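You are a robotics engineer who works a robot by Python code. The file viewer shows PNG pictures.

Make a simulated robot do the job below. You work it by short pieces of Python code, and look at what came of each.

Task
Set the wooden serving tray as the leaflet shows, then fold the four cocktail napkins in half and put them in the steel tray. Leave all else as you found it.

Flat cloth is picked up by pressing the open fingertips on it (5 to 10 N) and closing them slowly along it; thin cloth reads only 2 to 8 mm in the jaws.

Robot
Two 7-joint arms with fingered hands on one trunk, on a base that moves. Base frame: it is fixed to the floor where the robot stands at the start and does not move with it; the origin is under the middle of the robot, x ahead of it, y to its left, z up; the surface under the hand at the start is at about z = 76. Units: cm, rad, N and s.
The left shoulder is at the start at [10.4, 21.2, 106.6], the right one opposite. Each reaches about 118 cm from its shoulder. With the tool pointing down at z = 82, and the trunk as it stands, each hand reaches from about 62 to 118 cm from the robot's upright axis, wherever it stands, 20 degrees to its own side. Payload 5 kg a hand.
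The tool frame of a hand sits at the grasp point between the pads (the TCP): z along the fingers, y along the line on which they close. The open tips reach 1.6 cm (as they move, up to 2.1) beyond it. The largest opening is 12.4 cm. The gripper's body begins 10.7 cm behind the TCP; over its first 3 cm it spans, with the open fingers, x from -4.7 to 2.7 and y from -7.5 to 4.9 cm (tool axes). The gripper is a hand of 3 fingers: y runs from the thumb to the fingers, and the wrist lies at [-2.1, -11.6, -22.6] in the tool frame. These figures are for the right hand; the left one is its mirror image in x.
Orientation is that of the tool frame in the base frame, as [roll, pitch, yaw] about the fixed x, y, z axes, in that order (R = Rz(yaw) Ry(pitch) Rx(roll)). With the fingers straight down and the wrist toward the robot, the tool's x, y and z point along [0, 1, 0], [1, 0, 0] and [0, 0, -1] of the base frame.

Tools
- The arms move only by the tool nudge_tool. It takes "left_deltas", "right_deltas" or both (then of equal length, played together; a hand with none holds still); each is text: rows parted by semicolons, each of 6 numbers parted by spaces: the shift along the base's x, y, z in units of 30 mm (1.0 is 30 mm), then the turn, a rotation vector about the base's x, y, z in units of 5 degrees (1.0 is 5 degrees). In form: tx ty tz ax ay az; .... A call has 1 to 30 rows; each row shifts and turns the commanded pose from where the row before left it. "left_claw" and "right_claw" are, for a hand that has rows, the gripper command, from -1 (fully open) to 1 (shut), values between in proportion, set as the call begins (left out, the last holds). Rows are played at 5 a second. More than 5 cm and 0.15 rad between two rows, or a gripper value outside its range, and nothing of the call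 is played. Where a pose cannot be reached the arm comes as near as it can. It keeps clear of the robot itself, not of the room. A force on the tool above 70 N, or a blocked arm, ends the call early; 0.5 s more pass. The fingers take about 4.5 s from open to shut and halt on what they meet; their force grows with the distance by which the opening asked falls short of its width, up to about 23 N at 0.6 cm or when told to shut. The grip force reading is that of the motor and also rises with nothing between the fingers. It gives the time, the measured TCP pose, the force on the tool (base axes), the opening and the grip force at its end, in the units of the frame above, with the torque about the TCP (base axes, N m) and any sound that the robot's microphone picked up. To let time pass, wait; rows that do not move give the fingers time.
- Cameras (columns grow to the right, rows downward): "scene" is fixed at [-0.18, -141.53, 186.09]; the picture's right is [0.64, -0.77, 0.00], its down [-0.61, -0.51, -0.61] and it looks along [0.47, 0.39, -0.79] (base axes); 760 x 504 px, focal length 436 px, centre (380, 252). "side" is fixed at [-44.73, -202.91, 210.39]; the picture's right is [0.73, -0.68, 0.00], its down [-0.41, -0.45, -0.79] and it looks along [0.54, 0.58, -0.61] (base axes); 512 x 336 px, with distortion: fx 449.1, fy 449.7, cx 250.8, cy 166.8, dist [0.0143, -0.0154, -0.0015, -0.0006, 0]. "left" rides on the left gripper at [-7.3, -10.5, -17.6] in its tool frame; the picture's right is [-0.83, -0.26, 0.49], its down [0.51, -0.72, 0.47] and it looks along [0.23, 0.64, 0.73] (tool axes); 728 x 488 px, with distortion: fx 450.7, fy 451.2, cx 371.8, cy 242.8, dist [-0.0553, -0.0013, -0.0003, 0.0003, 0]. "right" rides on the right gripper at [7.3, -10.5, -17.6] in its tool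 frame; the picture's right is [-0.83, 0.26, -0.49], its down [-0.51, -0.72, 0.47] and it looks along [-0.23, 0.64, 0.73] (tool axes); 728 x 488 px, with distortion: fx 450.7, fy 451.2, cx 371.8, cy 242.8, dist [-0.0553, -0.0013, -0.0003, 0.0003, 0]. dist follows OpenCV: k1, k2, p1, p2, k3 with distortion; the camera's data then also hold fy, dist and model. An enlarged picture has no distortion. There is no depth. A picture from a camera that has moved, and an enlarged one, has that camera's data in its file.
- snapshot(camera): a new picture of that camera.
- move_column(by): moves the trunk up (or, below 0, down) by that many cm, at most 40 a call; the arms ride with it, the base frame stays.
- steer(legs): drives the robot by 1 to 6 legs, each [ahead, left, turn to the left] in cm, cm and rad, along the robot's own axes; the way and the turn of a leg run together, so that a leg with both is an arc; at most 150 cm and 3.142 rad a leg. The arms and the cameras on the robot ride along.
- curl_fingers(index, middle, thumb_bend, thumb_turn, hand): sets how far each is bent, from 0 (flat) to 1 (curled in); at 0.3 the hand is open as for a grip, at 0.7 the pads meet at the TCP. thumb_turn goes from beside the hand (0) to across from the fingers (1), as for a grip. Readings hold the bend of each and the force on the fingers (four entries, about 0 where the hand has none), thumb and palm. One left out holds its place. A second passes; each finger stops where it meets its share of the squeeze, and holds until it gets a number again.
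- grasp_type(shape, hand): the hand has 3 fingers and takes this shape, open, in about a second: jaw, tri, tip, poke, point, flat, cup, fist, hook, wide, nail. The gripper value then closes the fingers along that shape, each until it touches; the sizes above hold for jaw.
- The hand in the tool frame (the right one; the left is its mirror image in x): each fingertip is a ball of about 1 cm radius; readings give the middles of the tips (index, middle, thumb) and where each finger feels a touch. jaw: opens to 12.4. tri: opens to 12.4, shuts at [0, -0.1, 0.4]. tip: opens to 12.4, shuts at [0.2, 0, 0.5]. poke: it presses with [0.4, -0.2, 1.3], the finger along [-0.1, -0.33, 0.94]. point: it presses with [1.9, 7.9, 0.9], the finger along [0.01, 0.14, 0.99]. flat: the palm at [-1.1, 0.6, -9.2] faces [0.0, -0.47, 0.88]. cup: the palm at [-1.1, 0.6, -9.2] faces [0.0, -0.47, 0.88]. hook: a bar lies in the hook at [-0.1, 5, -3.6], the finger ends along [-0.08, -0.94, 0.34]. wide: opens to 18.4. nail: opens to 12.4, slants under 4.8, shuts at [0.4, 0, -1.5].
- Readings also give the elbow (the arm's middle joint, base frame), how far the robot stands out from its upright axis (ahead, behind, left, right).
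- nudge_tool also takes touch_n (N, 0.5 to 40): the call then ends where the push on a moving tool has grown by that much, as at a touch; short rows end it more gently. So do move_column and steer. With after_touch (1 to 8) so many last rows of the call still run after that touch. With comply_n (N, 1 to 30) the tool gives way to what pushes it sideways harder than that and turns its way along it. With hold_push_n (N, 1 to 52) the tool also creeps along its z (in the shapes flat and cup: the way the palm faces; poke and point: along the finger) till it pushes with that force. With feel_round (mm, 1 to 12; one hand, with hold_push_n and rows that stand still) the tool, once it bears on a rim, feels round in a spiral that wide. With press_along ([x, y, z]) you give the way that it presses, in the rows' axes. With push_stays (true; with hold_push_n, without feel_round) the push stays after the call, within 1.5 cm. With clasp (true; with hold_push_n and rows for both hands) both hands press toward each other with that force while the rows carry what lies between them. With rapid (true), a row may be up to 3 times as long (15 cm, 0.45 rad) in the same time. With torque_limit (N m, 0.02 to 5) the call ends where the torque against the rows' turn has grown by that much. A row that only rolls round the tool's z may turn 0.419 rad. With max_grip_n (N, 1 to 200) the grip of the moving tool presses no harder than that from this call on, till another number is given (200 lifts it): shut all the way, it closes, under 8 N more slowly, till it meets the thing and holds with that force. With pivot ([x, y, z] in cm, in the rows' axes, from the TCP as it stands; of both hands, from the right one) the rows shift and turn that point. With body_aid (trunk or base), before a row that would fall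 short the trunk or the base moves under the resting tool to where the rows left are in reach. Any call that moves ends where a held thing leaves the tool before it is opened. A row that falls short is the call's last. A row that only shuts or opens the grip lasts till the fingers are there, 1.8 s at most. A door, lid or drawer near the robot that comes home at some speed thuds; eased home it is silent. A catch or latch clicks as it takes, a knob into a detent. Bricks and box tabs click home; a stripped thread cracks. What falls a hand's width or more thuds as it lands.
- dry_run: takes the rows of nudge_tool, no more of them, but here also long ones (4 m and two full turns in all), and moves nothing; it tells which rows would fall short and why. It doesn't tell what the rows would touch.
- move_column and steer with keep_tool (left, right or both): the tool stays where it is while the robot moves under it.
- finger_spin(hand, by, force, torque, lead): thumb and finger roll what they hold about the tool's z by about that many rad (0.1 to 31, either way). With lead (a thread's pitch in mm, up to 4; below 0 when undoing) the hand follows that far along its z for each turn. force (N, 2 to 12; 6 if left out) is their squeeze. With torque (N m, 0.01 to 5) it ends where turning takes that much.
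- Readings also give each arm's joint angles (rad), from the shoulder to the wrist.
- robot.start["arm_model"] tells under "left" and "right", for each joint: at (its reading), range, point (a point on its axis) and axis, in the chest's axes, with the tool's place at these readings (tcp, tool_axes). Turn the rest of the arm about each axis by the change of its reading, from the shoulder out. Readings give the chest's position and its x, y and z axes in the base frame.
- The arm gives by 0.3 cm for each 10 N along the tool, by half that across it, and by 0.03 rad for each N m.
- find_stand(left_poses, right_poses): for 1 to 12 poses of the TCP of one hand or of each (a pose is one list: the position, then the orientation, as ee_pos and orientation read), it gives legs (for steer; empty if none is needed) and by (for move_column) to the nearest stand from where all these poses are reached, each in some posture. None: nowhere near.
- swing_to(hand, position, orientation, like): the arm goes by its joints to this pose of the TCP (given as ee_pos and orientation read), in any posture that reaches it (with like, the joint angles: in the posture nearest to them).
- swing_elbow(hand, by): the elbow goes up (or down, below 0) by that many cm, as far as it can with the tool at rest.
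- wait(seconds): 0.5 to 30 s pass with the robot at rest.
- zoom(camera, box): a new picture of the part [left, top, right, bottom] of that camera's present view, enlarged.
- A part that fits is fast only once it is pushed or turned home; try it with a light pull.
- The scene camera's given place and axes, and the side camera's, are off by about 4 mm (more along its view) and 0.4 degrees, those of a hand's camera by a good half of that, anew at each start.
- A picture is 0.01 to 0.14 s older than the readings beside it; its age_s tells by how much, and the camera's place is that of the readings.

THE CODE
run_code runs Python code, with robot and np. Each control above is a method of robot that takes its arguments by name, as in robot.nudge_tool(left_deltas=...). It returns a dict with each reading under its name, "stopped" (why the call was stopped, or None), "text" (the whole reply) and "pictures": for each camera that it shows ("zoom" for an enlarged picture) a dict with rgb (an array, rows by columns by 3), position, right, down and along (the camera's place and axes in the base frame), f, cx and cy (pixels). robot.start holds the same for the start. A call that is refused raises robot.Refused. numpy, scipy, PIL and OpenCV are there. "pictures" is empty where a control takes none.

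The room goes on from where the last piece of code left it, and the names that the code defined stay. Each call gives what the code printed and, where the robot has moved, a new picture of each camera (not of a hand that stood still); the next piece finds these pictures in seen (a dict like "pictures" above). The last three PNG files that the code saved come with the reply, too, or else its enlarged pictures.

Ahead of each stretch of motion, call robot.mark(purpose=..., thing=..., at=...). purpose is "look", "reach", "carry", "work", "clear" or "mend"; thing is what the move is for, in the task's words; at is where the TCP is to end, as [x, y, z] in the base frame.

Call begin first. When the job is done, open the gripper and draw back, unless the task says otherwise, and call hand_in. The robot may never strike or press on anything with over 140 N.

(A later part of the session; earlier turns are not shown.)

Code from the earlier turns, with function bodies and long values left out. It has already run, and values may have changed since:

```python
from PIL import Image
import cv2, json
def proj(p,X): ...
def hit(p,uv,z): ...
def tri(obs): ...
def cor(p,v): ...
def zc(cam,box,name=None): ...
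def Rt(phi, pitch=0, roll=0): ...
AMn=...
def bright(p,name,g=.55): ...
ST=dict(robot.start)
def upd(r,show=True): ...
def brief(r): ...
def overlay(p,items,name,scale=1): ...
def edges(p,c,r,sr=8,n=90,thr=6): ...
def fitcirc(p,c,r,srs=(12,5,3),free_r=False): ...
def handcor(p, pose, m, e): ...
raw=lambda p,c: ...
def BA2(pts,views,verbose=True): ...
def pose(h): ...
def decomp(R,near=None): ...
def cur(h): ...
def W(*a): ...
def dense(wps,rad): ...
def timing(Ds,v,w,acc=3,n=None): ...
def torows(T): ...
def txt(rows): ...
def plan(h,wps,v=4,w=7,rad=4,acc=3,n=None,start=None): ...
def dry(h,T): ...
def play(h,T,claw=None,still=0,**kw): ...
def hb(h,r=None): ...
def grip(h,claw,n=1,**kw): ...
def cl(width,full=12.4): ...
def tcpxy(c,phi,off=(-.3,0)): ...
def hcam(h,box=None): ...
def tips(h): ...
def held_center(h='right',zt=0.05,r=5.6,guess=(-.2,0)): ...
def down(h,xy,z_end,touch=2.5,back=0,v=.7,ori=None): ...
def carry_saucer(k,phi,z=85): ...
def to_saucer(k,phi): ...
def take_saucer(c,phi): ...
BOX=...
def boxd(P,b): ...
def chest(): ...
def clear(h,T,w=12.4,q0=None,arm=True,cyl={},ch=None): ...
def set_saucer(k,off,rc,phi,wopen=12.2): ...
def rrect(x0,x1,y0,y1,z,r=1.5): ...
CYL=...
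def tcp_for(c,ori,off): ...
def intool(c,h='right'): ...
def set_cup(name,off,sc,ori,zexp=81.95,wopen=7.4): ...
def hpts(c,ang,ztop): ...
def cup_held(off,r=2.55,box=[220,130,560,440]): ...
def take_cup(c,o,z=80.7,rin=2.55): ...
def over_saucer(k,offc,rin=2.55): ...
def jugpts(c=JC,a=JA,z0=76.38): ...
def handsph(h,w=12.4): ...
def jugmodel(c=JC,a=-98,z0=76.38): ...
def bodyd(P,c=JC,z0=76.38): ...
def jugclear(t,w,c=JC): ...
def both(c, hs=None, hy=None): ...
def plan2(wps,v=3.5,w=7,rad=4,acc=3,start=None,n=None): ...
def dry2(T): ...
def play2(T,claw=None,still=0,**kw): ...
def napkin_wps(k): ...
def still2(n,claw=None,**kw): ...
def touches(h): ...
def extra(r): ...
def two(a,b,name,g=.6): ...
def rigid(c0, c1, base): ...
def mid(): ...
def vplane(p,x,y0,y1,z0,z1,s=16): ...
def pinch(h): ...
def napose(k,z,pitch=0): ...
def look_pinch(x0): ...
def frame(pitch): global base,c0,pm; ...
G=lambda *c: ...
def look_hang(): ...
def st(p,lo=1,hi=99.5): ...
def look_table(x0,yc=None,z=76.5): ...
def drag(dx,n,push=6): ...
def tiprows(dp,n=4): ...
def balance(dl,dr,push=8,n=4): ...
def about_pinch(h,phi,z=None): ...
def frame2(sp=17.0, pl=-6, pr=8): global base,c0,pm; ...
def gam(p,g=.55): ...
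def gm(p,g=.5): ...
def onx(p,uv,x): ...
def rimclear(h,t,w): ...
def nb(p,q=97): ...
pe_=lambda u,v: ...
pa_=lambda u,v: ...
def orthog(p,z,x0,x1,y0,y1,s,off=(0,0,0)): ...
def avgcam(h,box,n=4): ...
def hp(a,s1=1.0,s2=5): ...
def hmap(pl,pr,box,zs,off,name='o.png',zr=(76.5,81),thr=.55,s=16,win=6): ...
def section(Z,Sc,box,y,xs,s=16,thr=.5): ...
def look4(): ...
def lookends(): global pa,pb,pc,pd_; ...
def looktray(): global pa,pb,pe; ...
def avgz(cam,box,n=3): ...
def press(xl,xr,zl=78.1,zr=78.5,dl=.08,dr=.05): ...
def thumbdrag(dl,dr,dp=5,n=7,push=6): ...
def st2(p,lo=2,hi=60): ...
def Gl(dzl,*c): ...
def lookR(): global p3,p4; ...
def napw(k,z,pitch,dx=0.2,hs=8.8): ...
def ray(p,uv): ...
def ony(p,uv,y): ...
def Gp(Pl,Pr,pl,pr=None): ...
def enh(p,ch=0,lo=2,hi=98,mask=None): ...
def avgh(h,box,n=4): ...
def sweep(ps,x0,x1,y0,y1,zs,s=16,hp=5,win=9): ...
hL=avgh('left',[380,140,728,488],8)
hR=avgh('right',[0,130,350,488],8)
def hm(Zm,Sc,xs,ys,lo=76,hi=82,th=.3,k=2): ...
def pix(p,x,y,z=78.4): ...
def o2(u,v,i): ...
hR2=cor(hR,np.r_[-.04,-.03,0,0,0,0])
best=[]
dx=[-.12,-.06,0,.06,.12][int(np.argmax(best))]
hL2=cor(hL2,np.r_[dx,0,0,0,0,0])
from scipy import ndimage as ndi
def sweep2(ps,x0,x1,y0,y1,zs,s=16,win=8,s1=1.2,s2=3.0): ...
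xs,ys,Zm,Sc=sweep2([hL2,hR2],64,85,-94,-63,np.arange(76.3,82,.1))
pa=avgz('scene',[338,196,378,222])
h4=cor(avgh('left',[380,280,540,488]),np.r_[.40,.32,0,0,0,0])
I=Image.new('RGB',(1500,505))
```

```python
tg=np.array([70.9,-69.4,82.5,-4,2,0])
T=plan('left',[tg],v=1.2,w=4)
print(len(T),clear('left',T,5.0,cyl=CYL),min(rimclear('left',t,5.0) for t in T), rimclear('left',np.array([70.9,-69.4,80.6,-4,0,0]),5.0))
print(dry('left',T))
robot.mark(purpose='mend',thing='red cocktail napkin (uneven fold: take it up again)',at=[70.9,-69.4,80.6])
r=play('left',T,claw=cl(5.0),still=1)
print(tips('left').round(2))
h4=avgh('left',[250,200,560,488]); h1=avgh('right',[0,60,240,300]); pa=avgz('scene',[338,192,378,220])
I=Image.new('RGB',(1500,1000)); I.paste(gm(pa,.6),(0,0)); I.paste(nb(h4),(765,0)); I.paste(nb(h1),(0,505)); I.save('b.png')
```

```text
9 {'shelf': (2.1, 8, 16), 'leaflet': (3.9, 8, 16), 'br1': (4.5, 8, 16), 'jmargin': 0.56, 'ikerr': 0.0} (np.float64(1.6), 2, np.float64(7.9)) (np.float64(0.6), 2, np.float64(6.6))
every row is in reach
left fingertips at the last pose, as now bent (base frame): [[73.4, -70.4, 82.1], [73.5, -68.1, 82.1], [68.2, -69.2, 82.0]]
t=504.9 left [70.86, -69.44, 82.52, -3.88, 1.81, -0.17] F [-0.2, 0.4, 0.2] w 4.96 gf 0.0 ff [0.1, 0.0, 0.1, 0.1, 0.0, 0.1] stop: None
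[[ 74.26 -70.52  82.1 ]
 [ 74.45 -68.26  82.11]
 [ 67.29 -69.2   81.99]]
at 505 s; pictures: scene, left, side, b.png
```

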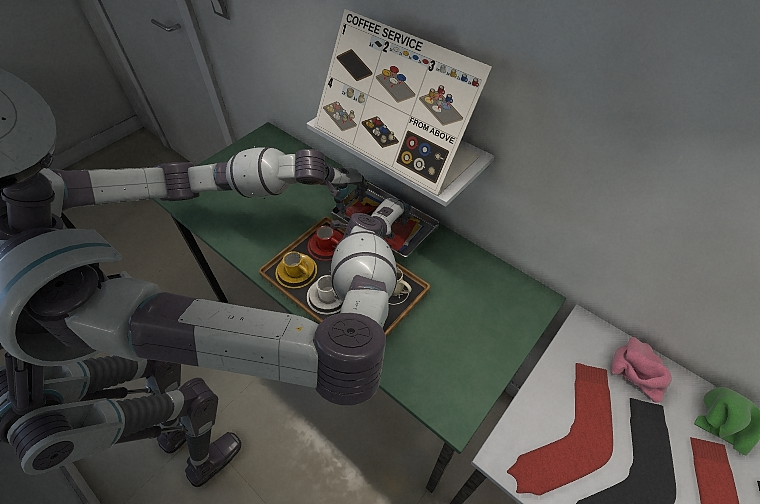

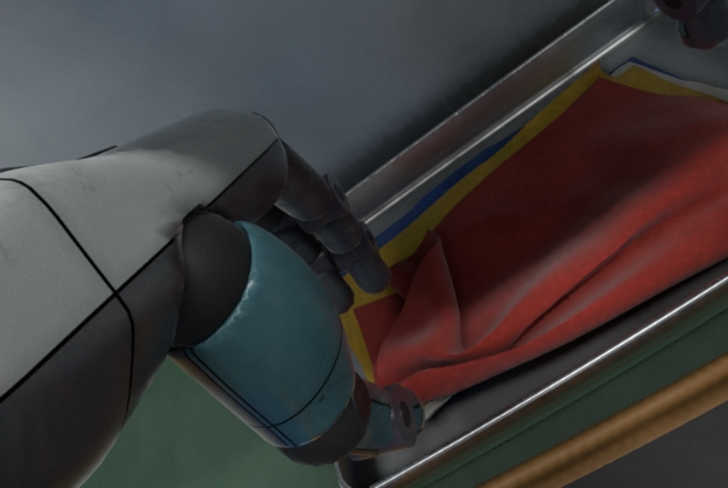

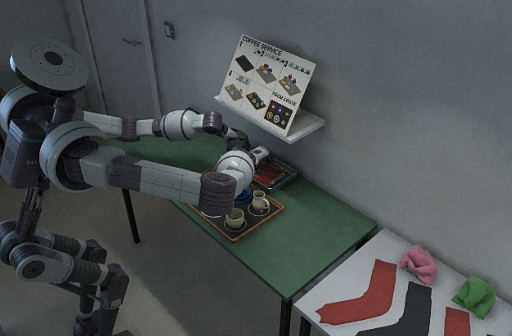

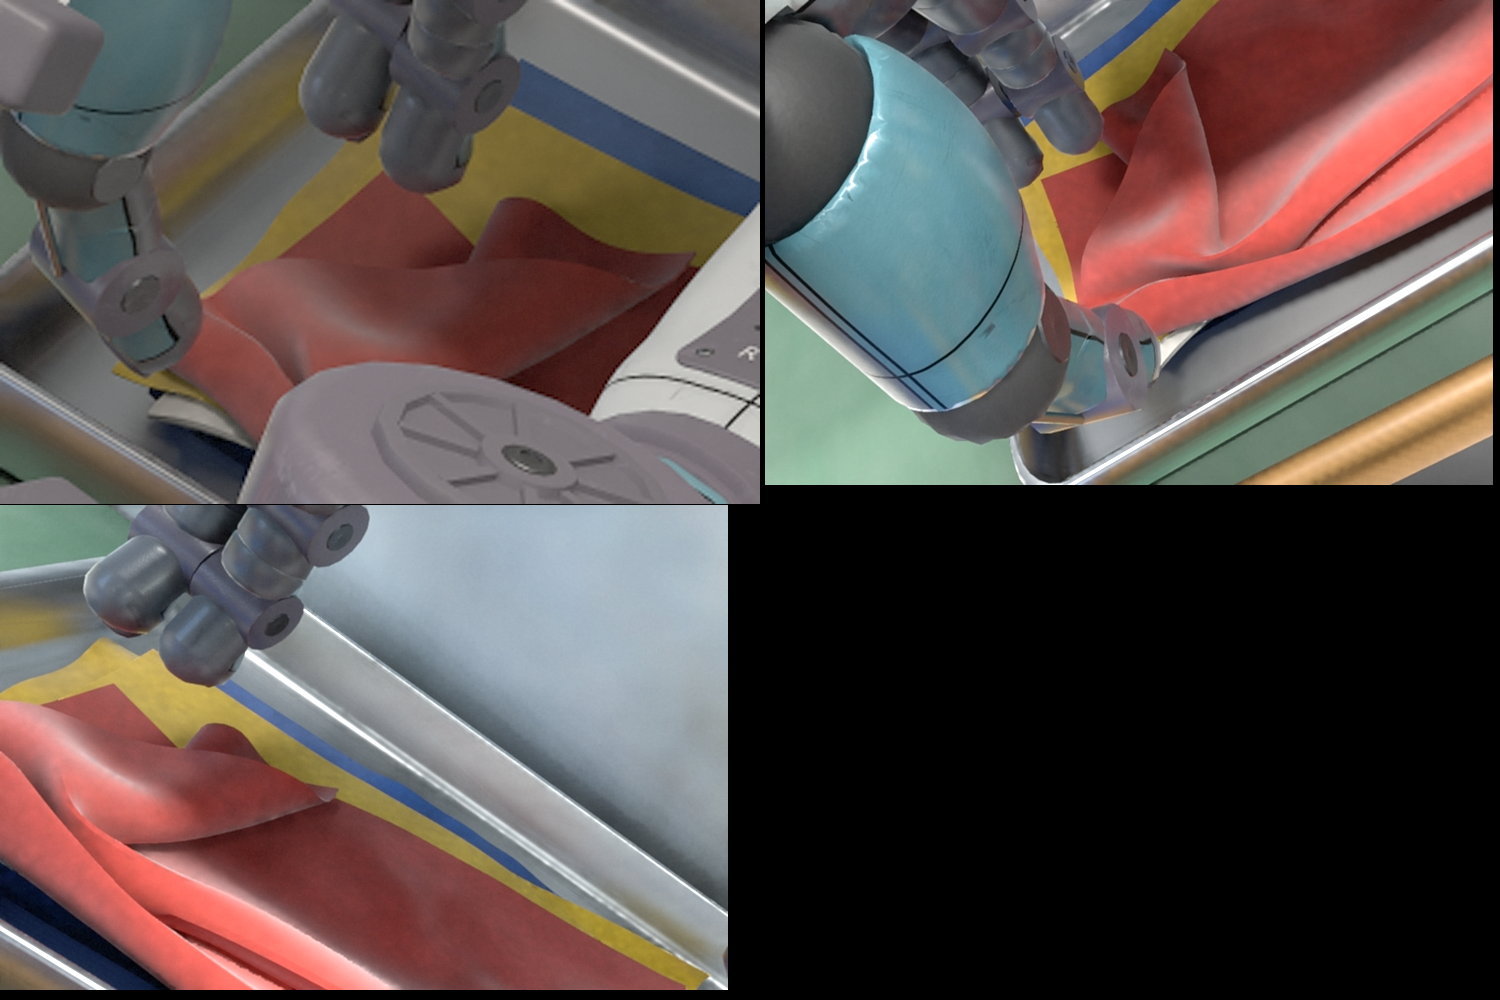

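```python
t=tips('left')
print('scene',proj(pa,t).round(0),'left',proj(h4,t).round(0)+[765,0],'right',proj(h1,t).round(0)+[0,505])
for nm,a,b,c in [('index',(421,150),(1071-765,121),(199,645-505)),('middle',(342,97),None,(127,592-505)),('BL',(393,167),(1042-765,180),(114,683-505)),('tip',(695,253),(1167-765,49),(338,789-505)),('loop',(510,199),(1112-765,105),(212,724-505))]:
    obs=[(p,uv) for p,uv in((pa,a),(h4,b),(h1,c)) if uv]; X,e=tri(obs); print(nm,X.round(2),e)
for uv in [(1060-765,478),(1250-765,352),(1480-765,203)]: print('rim',hit(h4,uv,79.8).round(2))
xs,ys,Zm,Sc=sweep2([avgh('left',[350,200,560,420],6),avgh('right',[0,130,200,330],6)],66,80,-80,-65,np.arange(76.5,82,.1),s=24,win=8)
im=hm(Zm,Sc,xs,ys,th=.25); im.save('a.png')
```

```text
scene [[438. 163.]
 [363. 108.]
 [164. 325.]] left [[1071.  131.]
 [1013.  164.]
 [1113.  355.]] right [[ 196.  665.]
 [ 127.  611.]
 [-121.  702.]]
index [ 73.37 -70.98  83.45] [array([2.4, 1.2]), array([-0.6,  3.9]), array([ 3.2, -1.8])]
middle [ 73.66 -68.55  83.19] [array([3.5, 1.7]), array([-3.2, -2.7])]
BL [ 75.95 -67.6   78.66] [array([1.2, 3.6]), array([-1.5,  0.8]), array([ 1.2, -1.3])]
tip [ 78.2  -74.07  78.48] [array([-3.5,  4.5]), array([-3.4, -0.9]), array([2.9, 1.5])]
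loop [ 75.46 -71.35  80.32] [array([-1.8, 10.2]), array([-5.9, 10.8]), array([19.4, -2.8])]
rim [ 65.98 -65.67  79.8 ]
rim [ 66.43 -72.06  79.8 ]
rim [ 66.85 -79.04  79.8 ]
at 505 s; pictures: a.png
```

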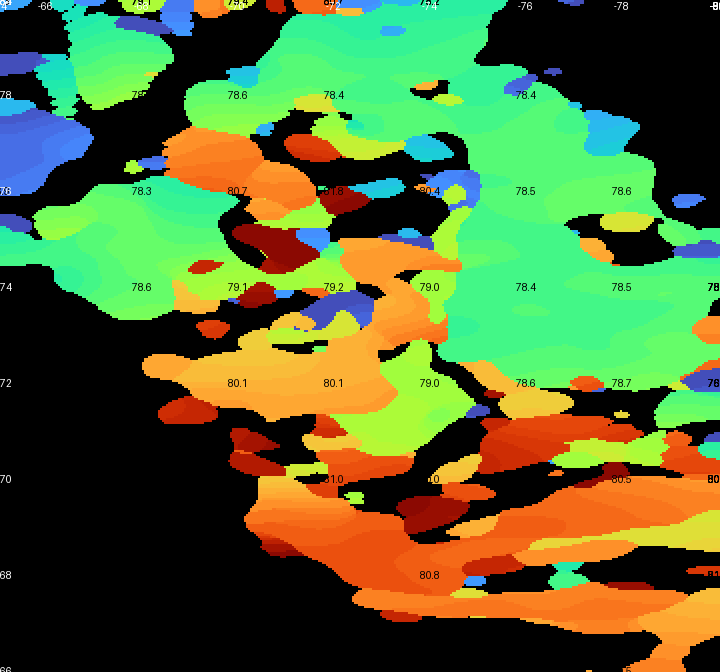

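```python
tg=np.array([71.05,-69.5,80.35,-4,-3.5,0])
T=plan('left',[tg],v=0.6,w=2)
print(len(T),clear('left',T,5.0,cyl=CYL),min(rimclear('left',t,5.0) for t in T))
r=play('left',T,still=2,touch_n=3)
print(tips('left').round(2))
h4=avgh('left',[250,200,560,488],2); h1=avgh('right',[0,60,240,300],2); pa=avgz('scene',[338,192,378,220],2)
I=Image.new('RGB',(1500,1000)); I.paste(gm(pa,.6),(0,0)); I.paste(nb(h4),(765,0)); I.paste(nb(h1),(0,505)); I.save('b.png')
```

```text
7 {'shelf': (1.3, 6, 16), 'leaflet': (3.4, 4, 16), 'br1': (2.7, 6, 16), 'jmargin': 0.54, 'ikerr': 0.0} (np.float64(0.7), 2, np.float64(6.0))
t=506.8 left [71.05, -69.47, 80.32, -4.0, -3.36, -0.0] F [-0.3, 0.5, 0.4] w 4.96 gf 0.0 ff [0.1, 0.1, 0.0, 0.0, 0.0, 0.0] stop: None
[[ 74.4  -70.56  79.59]
 [ 74.59 -68.29  79.6 ]
 [ 67.45 -69.22  80.11]]
at 507 s; pictures: scene, left, side, b.png
```

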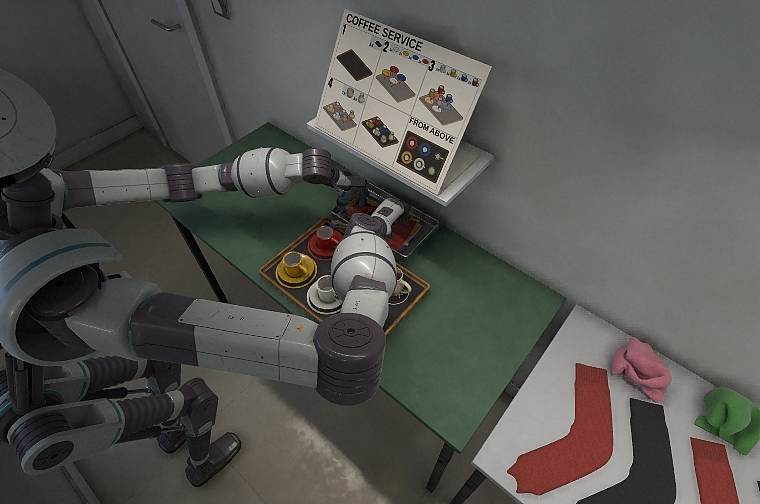

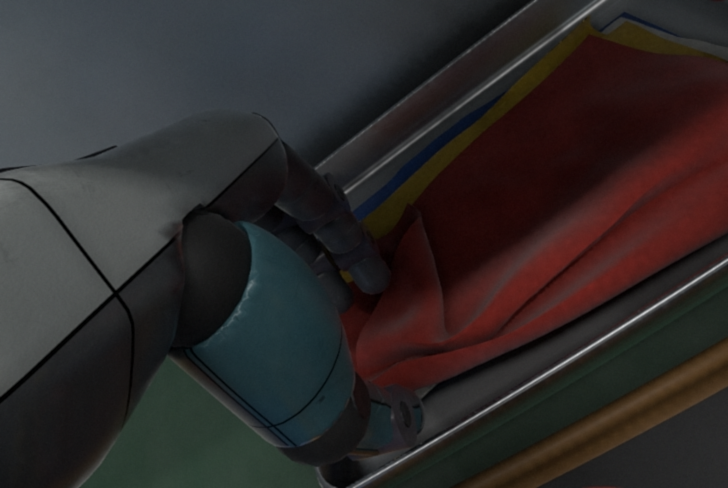

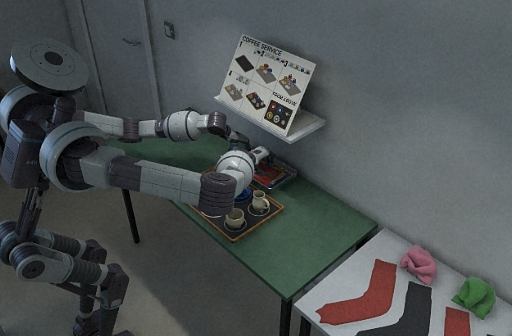

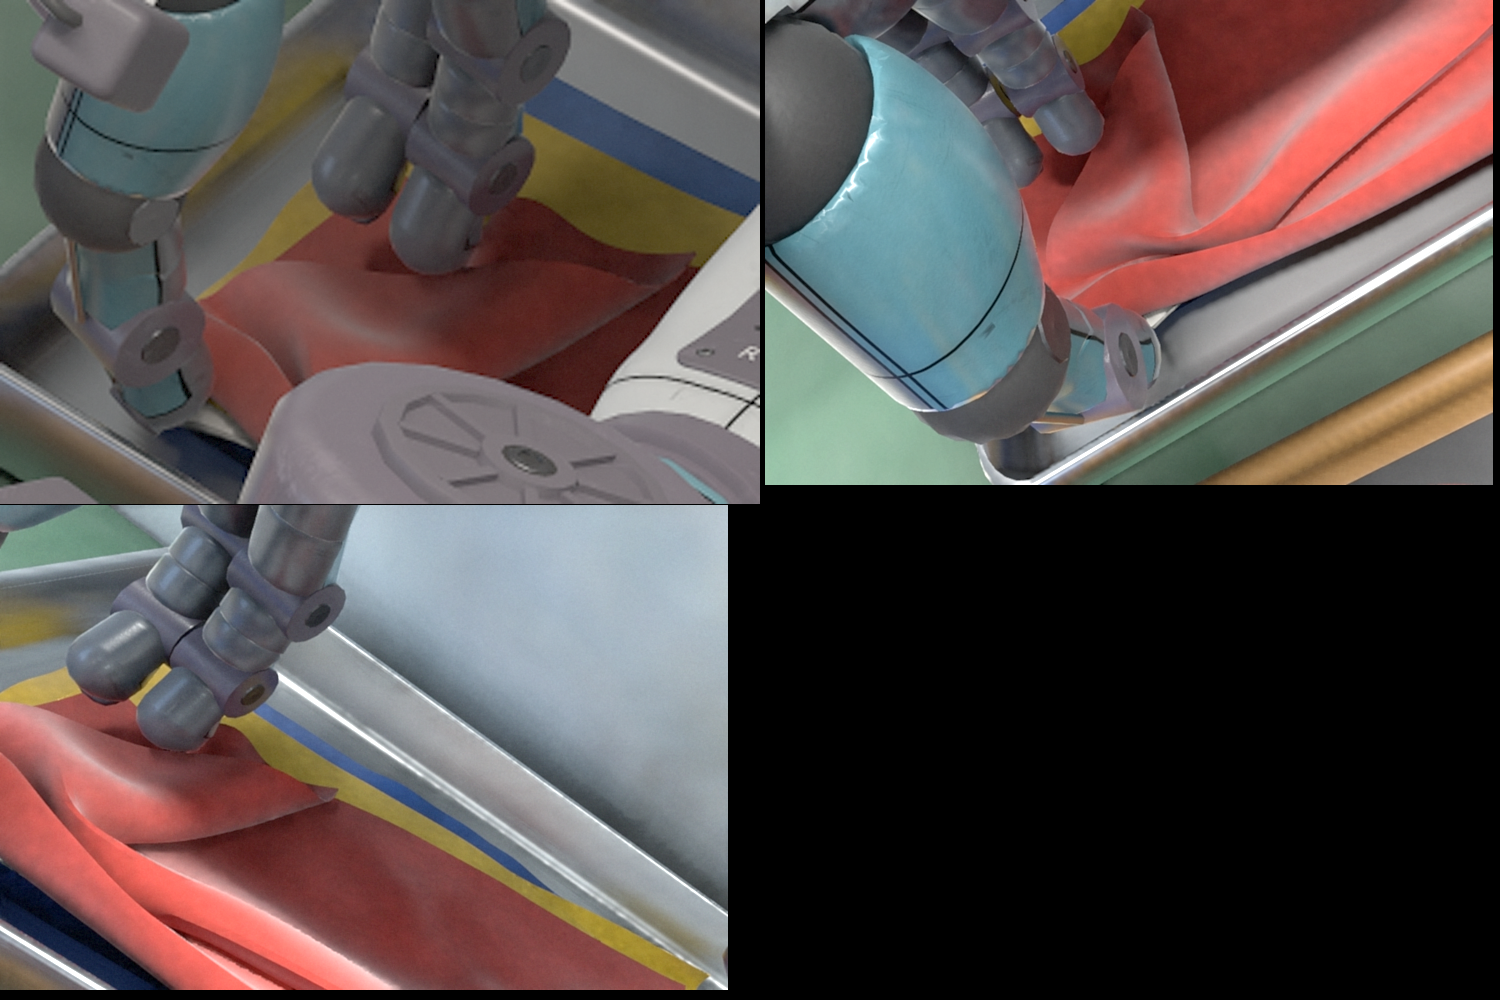

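```python
s=cur('left')
k=np.linspace(0,1,10)
T=np.array([[s[0]-1.55*u, s[1], s[2]-0.15*np.sin(np.pi*min(1,u*1.6))+0.22*u*u, s[3], s[4]+1.5*u, 0] for u in k])
r=play('left',T,claw=1.0,still=4)
print(tips('left').round(2))
h4=avgh('left',[250,200,560,488],2); h1=avgh('right',[0,60,240,300],2); pa=avgz('scene',[338,192,378,220],2)
I=Image.new('RGB',(1500,1000)); I.paste(gm(pa,.6),(0,0)); I.paste(nb(h4),(765,0)); I.paste(nb(h1),(0,505)); I.save('b.png')
```

```text
t=509.7 left [69.52, -69.5, 80.51, -4.0, -1.92, -0.11] F [-0.1, 0.4, -0.1] w 0.0 gf 22.6 ff [0.0, 0.1, 0.0, 0.0, 0.0, 0.1] stop: None
[[ 69.9  -70.68  79.87]
 [ 69.96 -67.98  80.09]
 [ 68.43 -69.46  80.01]]
at 510 s; pictures: scene, left, side, b.png
```

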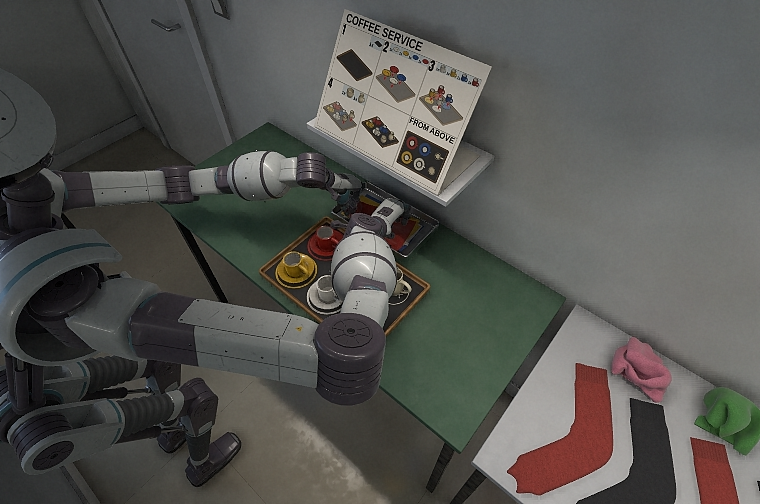

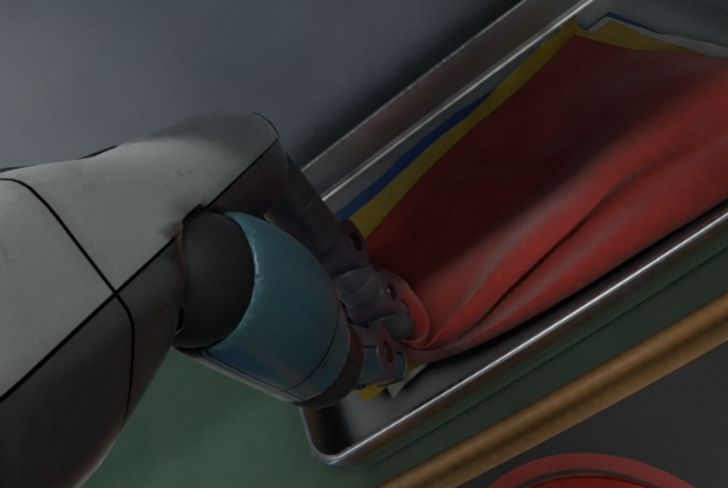

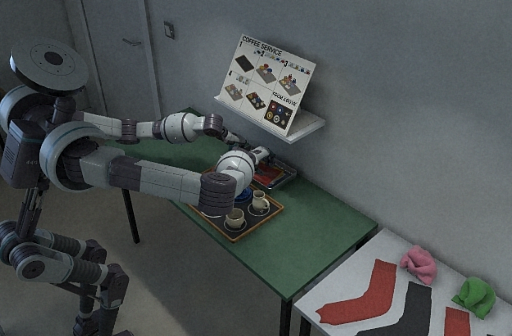

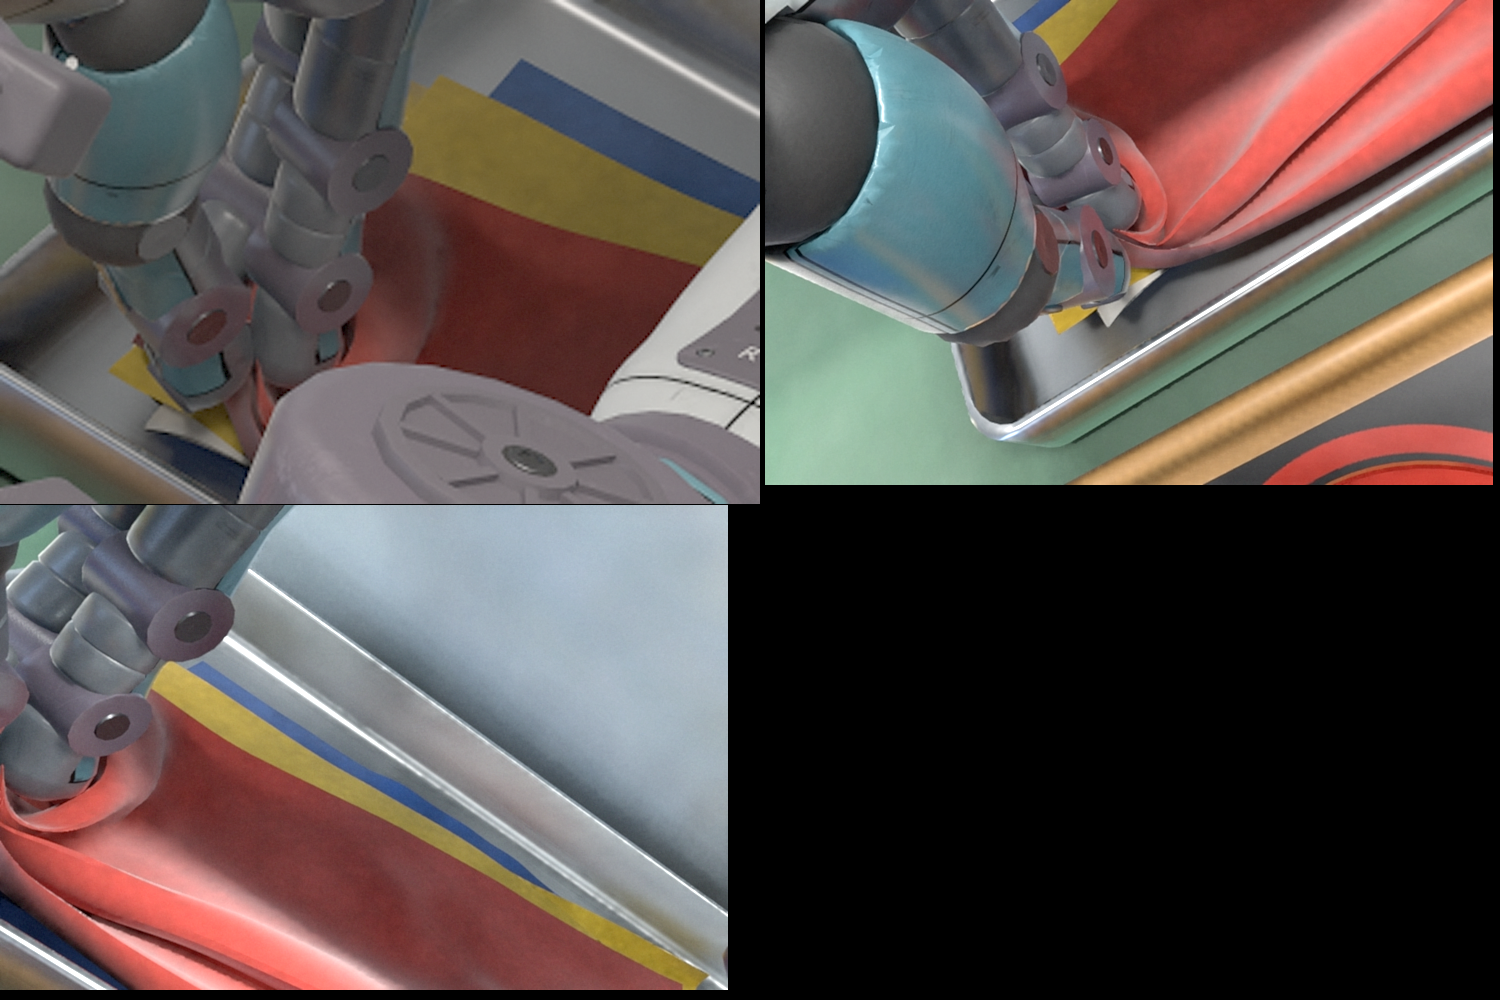

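```python
T=plan('left',[np.array([69.8,-69.7,82.3,-4,4,0]),np.array([70.0,-70.0,85.5,-6,18,0])],v=1.2,w=4,rad=1)
print(len(T),clear('left',T,0.5,cyl=CYL))
robot.mark(purpose='mend',thing='red cocktail napkin (lift it out to fold it anew)',at=[56,-40,110])
r=play('left',T,still=1)
h4=avgh('left',[300,150,728,488],2); h1=avgh('right',[0,0,400,440],2); pa=avgz('scene',[338,186,386,220],2)
I=Image.new('RGB',(1500,1000)); I.paste(gm(pa,.6),(0,0)); I.paste(nb(h4),(765,0)); I.paste(nb(h1),(0,505)); I.save('b.png')
```

```text
9 {'shelf': (2.8, 0, 16), 'leaflet': (4.7, 0, 16), 'br1': (4.7, 0, 16), 'rcup': (5.4, 0, 4), 'jmargin': 0.52, 'ikerr': 0.0}
t=511.7 left [70.03, -69.97, 85.48, -6.1, 17.91, 0.3] F [-0.2, 0.3, 0.1] w 0.0 gf 23.5 ff [0.0, 0.0, 0.0, 0.0, 0.0, 0.0] stop: None
at 512 s; pictures: scene, left, side, b.png
```

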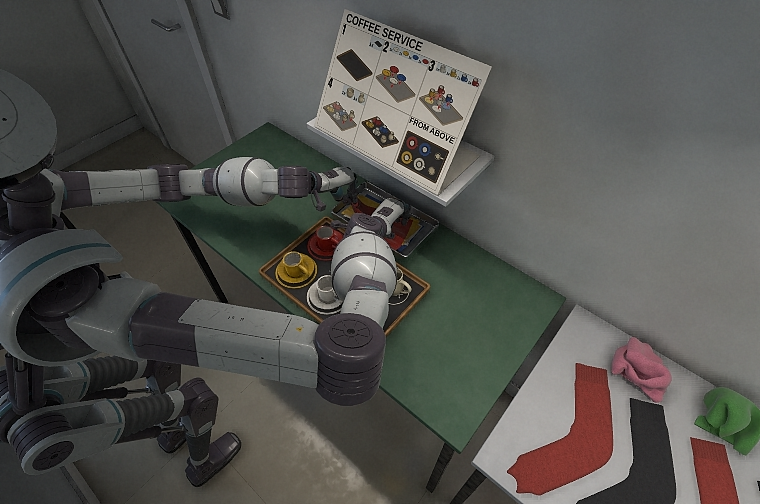

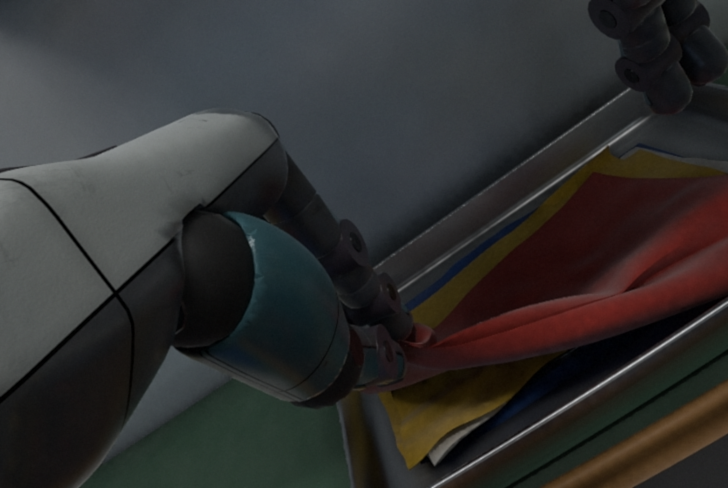

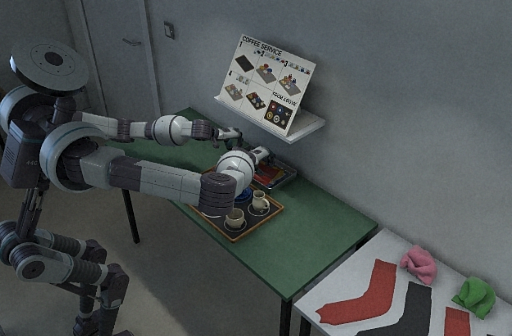

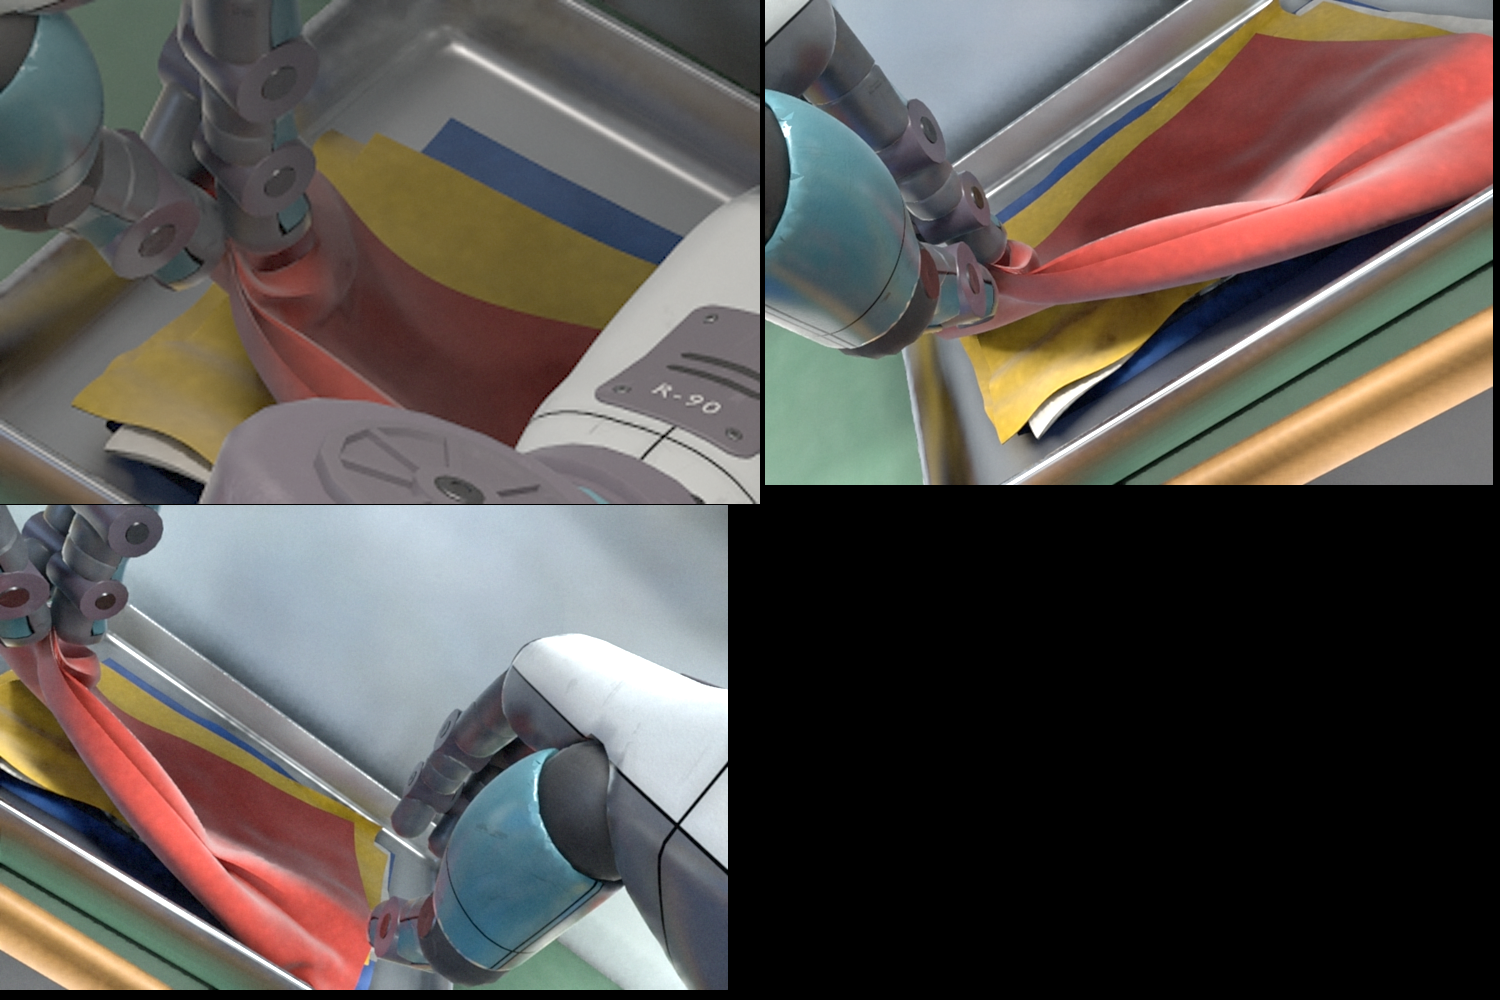

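```python
c_,R_=chest(); print(c_,R_.round(2)); print(ST['left_joint angles'],ST['right_joint angles'],ST.get('left_elbow'),ST.get('right_elbow'))
print([ (np.round(AMn[h]['lo'],2),np.round(AMn[h]['hi'],2)) for h in('left','right')])
def path_ik(h,wps,start=None,q0=None,v=3,w=6,rad=4):
    T=plan(h,wps,v=v,w=w,rad=rad,start=start); res=clear(h,T,3.0,q0=q0,cyl=CYL); return T,res,clear.q.copy()
LW=[np.array([68,-71.5,93,-8,38,0]),np.array([61,-71,101,-10,48,0]),np.array([59.5,-68,111,-10,48,0]),np.array([52,-42,113,-7,45,0])]
T,res,ql=path_ik('left',LW); print(len(T),res,ql.round(2))
for ph in(0,-20,-40):
  for ro in(50,70,85):
    T2,res,q=path_ik('right',[np.array([60,-90,92,5,30,0]),np.array([48,-72,94,ph/2,15,ro*.6]),np.array([52,-44,89,ph,0,ro])]); print(ph,ro,res,q.round(2))
```

```text
[ -5.56 -54.9  121.76] [[ 0.87 -0.    0.49]
 [ 0.    1.    0.  ]
 [-0.49 -0.    0.87]]
[1.421, 0.204, -1.117, 1.667, 0.084, -1.384, 1.049] [2.068, 1.141, -1.953, 1.878, 0.271, -0.634, 1.426] [34.42, -26.99, 92.71] [19.41, -118.09, 119.01]
[(array([-1.15, -0.4 , -2.57,  0.03, -2.86, -2.01, -3.  ]), array([2.97, 2.57, 2.57, 2.51, 2.86, 2.01, 3.  ])), (array([-1.15, -0.4 , -2.57,  0.03, -2.86, -2.01, -3.  ]), array([2.97, 2.57, 2.57, 2.51, 2.86, 2.01, 3.  ]))]
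22 {'shelf': (1.0, 8, 9), 'leaflet': (1.9, 9, 9), 'br1': (5.2, 6, 9), 'jmargin': 0.02, 'ikerr': 0.124} [ 1.35  0.84 -0.72  2.49  0.2  -1.41  1.01]
0 50 {'bcup': (5.4, 3, 3), 'jmargin': 0.09, 'ikerr': 0.0} [ 1.34  0.69 -1.18  2.16  0.46 -0.88  1.77]
0 70 {'ycup': (3.8, 23, 16), 'bcup': (5.5, 3, 3), 'wcup': (4.6, 23, 20), 'yh': (5.6, 23, 19), 'jmargin': 0.16, 'ikerr': 0.0} [ 1.11  0.71 -1.04  2.1   0.37 -0.5   1.87]
0 85 {'ycup': (-1.9, 24, 16), 'bcup': (5.5, 3, 3), 'wcup': (3.3, 23, 19), 'yh': (2.1, 21, 16), 'jmargin': 0.21, 'ikerr': 0.0} [ 0.93  0.64 -0.91  2.01  0.38 -0.23  1.86]
-20 50 {'bcup': (5.4, 3, 3), 'jmargin': 0.03, 'ikerr': 0.0} [ 1.18  0.55 -1.09  2.24  0.1  -1.27  2.01]
-20 70 {'bcup': (5.5, 3, 3), 'jmargin': 0.08, 'ikerr': 0.0} [ 0.87  0.53 -0.89  2.2  -0.11 -0.86  2.09]
-20 85 {'ycup': (3.8, 22, 16), 'bcup': (5.4, 3, 3), 'jmargin': 0.13, 'ikerr': 0.0} [ 0.62  0.39 -0.68  2.13 -0.18 -0.51  2.05]
-40 50 {'bcup': (5.4, 3, 3), 'jmargin': 0.02, 'ikerr': 0.041} [ 1.02  0.33 -1.02  2.23 -0.24 -1.61  2.06]
-40 70 {'bcup': (5.4, 3, 3), 'jmargin': 0.02, 'ikerr': 0.009} [ 0.74  0.32 -0.88  2.22 -0.52 -1.16  2.19]
-40 85 {'bcup': (5.5, 3, 3), 'jmargin': 0.05, 'ikerr': 0.0} [ 0.5   0.18 -0.7   2.14 -0.74 -0.74  2.3 ]
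at 512 s; pictures: none, as the robot has not moved
```

```python
LW=[np.array([70,-68.5,93,-8,36,0]),np.array([69,-54,94.5,-6,40,0]),np.array([67,-40,103,-3,42,0]),np.array([66,-27,113.5,0,42,0])]
T,res,ql=path_ik('left',LW); print(len(T),res,ql.round(2))
for ph in(15,0,-20):
  for ro in(50,70,85):
    T2,res,q=path_ik('right',[np.array([67,-86,92,7,34,0]),np.array([64,-62,93,ph/2,22,ro*.4]),np.array([64,-44,92,ph,5,ro*.9]),np.array([66,-30,89,ph,0,ro])]); print(ph,ro,res,q.round(2))
# second grasp: right high, left low
for zr in(113,):
    T3,res,q=path_ik('right',[np.array([66,-38,zr,10,40,0])],start=T2[-1],q0=q); print('R up',res,q.round(2))
for ph in(20,0,-20):
  for ro in(-50,-70):
    T4,res,q=path_ik('left',[np.array([66,-20,102,ph/2,20,ro*.6]),np.array([66,-33,89,ph,0,ro])],start=T[-1],q0=ql); print('L',ph,ro,res,q.round(2))
```

```text
22 {'shelf': (3.9, 6, 11), 'br1': (2.6, 5, 11), 'jmargin': 0.28, 'ikerr': 0.0} [ 1.4   1.09 -0.72  2.23  0.31 -1.11  1.06]
15 50 {'shelf': (3.1, 20, 17), 'leaflet': (4.7, 19, 17), 'br1': (4.8, 13, 11), 'jmargin': 0.41, 'ikerr': 0.0} [ 1.61  0.36 -1.31  1.55  1.02 -0.61  1.22]
15 70 {'shelf': (5.4, 6, 11), 'br1': (5.5, 12, 11), 'jmargin': 0.43, 'ikerr': 0.0} [ 1.65  0.41 -1.49  1.49  1.56 -0.16  0.96]
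15 85 {'shelf': (5.4, 5, 11), 'ycup': (5.7, 25, 20), 'rcup': (2.5, 20, 16), 'rh': (5.9, 19, 16), 'jmargin': 0.45, 'ikerr': 0.0} [ 1.74  0.38 -1.75  1.4   1.02  0.29  1.78]
0 50 {'shelf': (5.2, 7, 11), 'br1': (5.2, 13, 11), 'wcup': (5.7, 24, 23), 'jmargin': 0.39, 'ikerr': 0.0} [ 1.45  0.32 -1.16  1.67  0.54 -0.84  1.61]
0 70 {'shelf': (5.4, 6, 11), 'ycup': (0.7, 24, 20), 'rcup': (5.2, 24, 20), 'wcup': (3.8, 24, 22), 'yh': (1.8, 24, 21), 'jmargin': 0.41, 'ikerr': 0.0} [ 1.29  0.33 -1.06  1.64  0.52 -0.49  1.66]
0 85 {'shelf': (5.4, 5, 11), 'ycup': (-4.0, 25, 20), 'rcup': (3.1, 23, 19), 'wcup': (0.6, 22, 21), 'wh': (4.2, 20, 21), 'yh': (-1.2, 25, 21), 'jmargin': 0.42, 'ikerr': 0.0} [ 1.19  0.3  -1.    1.57  0.58 -0.21  1.65]
-20 50 {'shelf': (5.3, 8, 11), 'ycup': (4.0, 24, 21), 'wcup': (3.4, 23, 23), 'wh': (5.9, 21, 23), 'yh': (5.7, 24, 22), 'jmargin': 0.36, 'ikerr': 0.0} [ 1.3   0.19 -1.05  1.75  0.12 -1.16  1.88]
-20 70 {'shelf': (5.4, 5, 11), 'ycup': (0.3, 21, 20), 'wcup': (4.4, 19, 21), 'yh': (3.3, 20, 20), 'jmargin': 0.37, 'ikerr': 0.0} [ 1.05  0.15 -0.86  1.75 -0.07 -0.79  1.93]
-20 85 {'shelf': (5.5, 5, 11), 'ycup': (-1.1, 21, 20), 'wcup': (3.1, 18, 20), 'yh': (1.6, 20, 20), 'jmargin': 0.38, 'ikerr': 0.0} [ 0.87  0.05 -0.7   1.68 -0.15 -0.46  1.92]
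R up {'ycup': (0.9, 4, 21), 'wcup': (3.6, 9, 23), 'yh': (4.4, 5, 21), 'jmargin': 0.44, 'ikerr': 0.0} [ 1.73  0.26 -1.16  1.97  0.05 -1.53  1.14]
L 20 -50 {'jmargin': 0.28, 'ikerr': 0.0} [ 1.06  1.01 -0.69  1.95  0.79 -0.68  1.47]
L 20 -70 {'jmargin': 0.28, 'ikerr': 0.0} [ 0.89  0.99 -0.6   1.87  0.92 -0.3   1.45]
L 0 -50 {'jmargin': 0.28, 'ikerr': 0.0} [ 1.23  1.04 -0.85  1.76  1.54 -0.6   0.68]
L 0 -70 {'jmargin': 0.28, 'ikerr': 0.0} [ 0.99  0.92 -0.58  1.65  1.99 -0.58  0.31]
L -20 -50 {'jmargin': 0.28, 'ikerr': 0.0} [ 1.28  0.91 -0.77  1.52  1.91 -0.94  0.11]
L -20 -70 {'jmargin': 0.28, 'ikerr': 0.0} [ 1.11  0.75 -0.5   1.37  2.08 -1.09  0.05]
at 512 s; pictures: none, as the robot has not moved
```

```python
def play3(T,claws={},still=0,**kw):
    rows={h:np.r_[torows(T[h]),np.zeros((still,6))] for h in T}; n=len(next(iter(rows.values())))
    for i in range(0,n,30):
        a={h+'_deltas':txt(rows[h][i:i+30]) for h in T}; a.update({h+'_claw':float(c) for h,c in claws.items()})
        r=upd(robot.nudge_tool(**a,**kw),False)
        if r['stopped']: break
    for h in T: hb(h,r)
    return r
A=np.array
wps=[{'left':A([70,-69.3,93,-8,37,0]),'right':A([68,-89,91,7,33,-3])},
     {'left':A([69,-54,94.5,-6,40,0]),'right':A([65,-76,93,7,36,0])},
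     {'left':A([67,-38,104,-3,42,0]),'right':A([63,-59,95,6,26,15])},
     {'left':A([66,-20,117,0,42,0]),'right':A([63,-37,97,5,8,50])}]
T=plan2(wps,v=2.6,w=6,rad=5); print(len(T['left']))
for h in T: print(h,clear(h,T[h],6 if h=='right' else .5,cyl=CYL))
def handgap(T,wl=.5,wr=6):
    m=99
    for a,b in zip(T['left'],T['right']):
        Pl,rl=handsph('left',wl); Pr,rr=handsph('right',wr); Pl=a[:3]+Pl@Rt(*a[3:6]).T; Pr=b[:3]+Pr@Rt(*b[3:6]).T
        m=min(m,(np.linalg.norm(Pl[:,None]-Pr[None],axis=2)-rl[:,None]-rr[None]).min())
    return round(m,1)
print(handgap(T)); print(dry2(T))
```

```text
28
left {'shelf': (3.9, 7, 11), 'br1': (2.6, 6, 11), 'jmargin': 0.29, 'ikerr': 0.0}
right {'shelf': (3.4, 19, 11), 'leaflet': (5.7, 19, 11), 'br1': (4.2, 19, 11), 'jmargin': 0.34, 'ikerr': 0.0}
2.9
every row is in reach
left fingertips at the last pose, as now bent (base frame): [[66.6, -21.0, 117.0], [66.5, -18.5, 117.0], [65.5, -19.9, 116.0]]
right fingertips at the last pose, as now bent (base frame): [[65.4, -36.0, 97.7], [65.8, -37.4, 96.0], [60.4, -37.0, 96.4]]
at 512 s; pictures: scene, side
```

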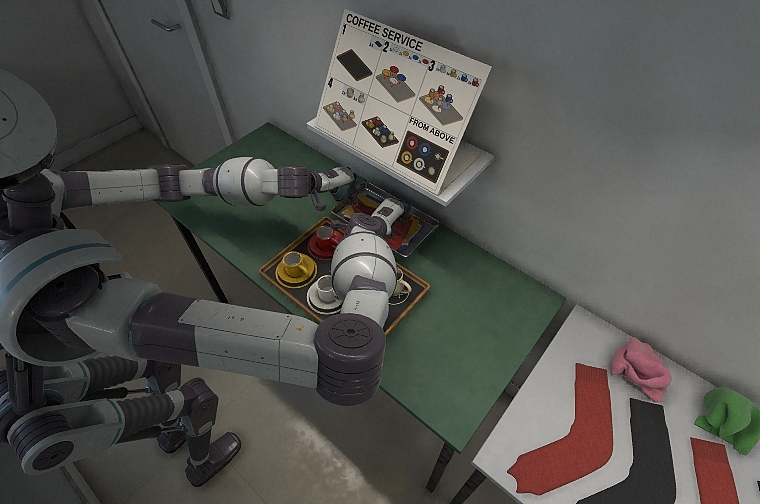

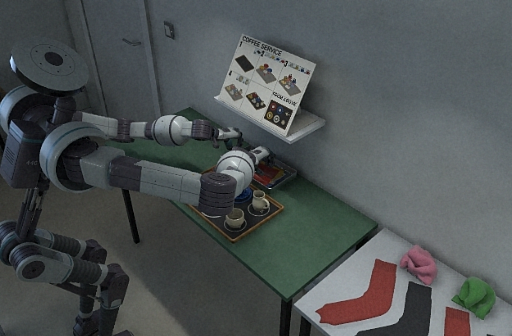

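```python
r=play3(T,{'right':cl(6)},still=3)
print(ST['left_elbow'],ST['right_elbow'])
ps=zc('scene',[170,60,330,200]); pd=zc('side',[140,60,260,160]); pt=zc('scene',[325,175,445,262])
I=Image.new('RGB',(1520,1010)); I.paste(gm(ps,.6),(0,0)); I.paste(gm(pd,.6).resize((760,500),Image.BICUBIC),(760,0)); I.paste(gm(pt,.6),(0,505)); I.save('b.png')
```

```text
t=517.9 left [66.02, -19.98, 117.07, -0.15, 42.03, 0.08] F [-0.5, 0.0, -0.5] w 0.0 gf 23.0 ff [0.0, 0.0, 0.1, 0.0, 0.0, 0.1] stop: None
t=517.9 right [63.03, -37.13, 97.02, 5.22, 7.89, 49.8] F [-0.4, -1.4, -0.2] w 5.68 gf 0.1 ff [0.0, 0.0, 0.1, 0.0, 0.0, 0.1] stop: None
[11.29, 11.11, 113.19] [37.62, -98.8, 111.99]
at 518 s; pictures: scene, right, left, side, b.png
```

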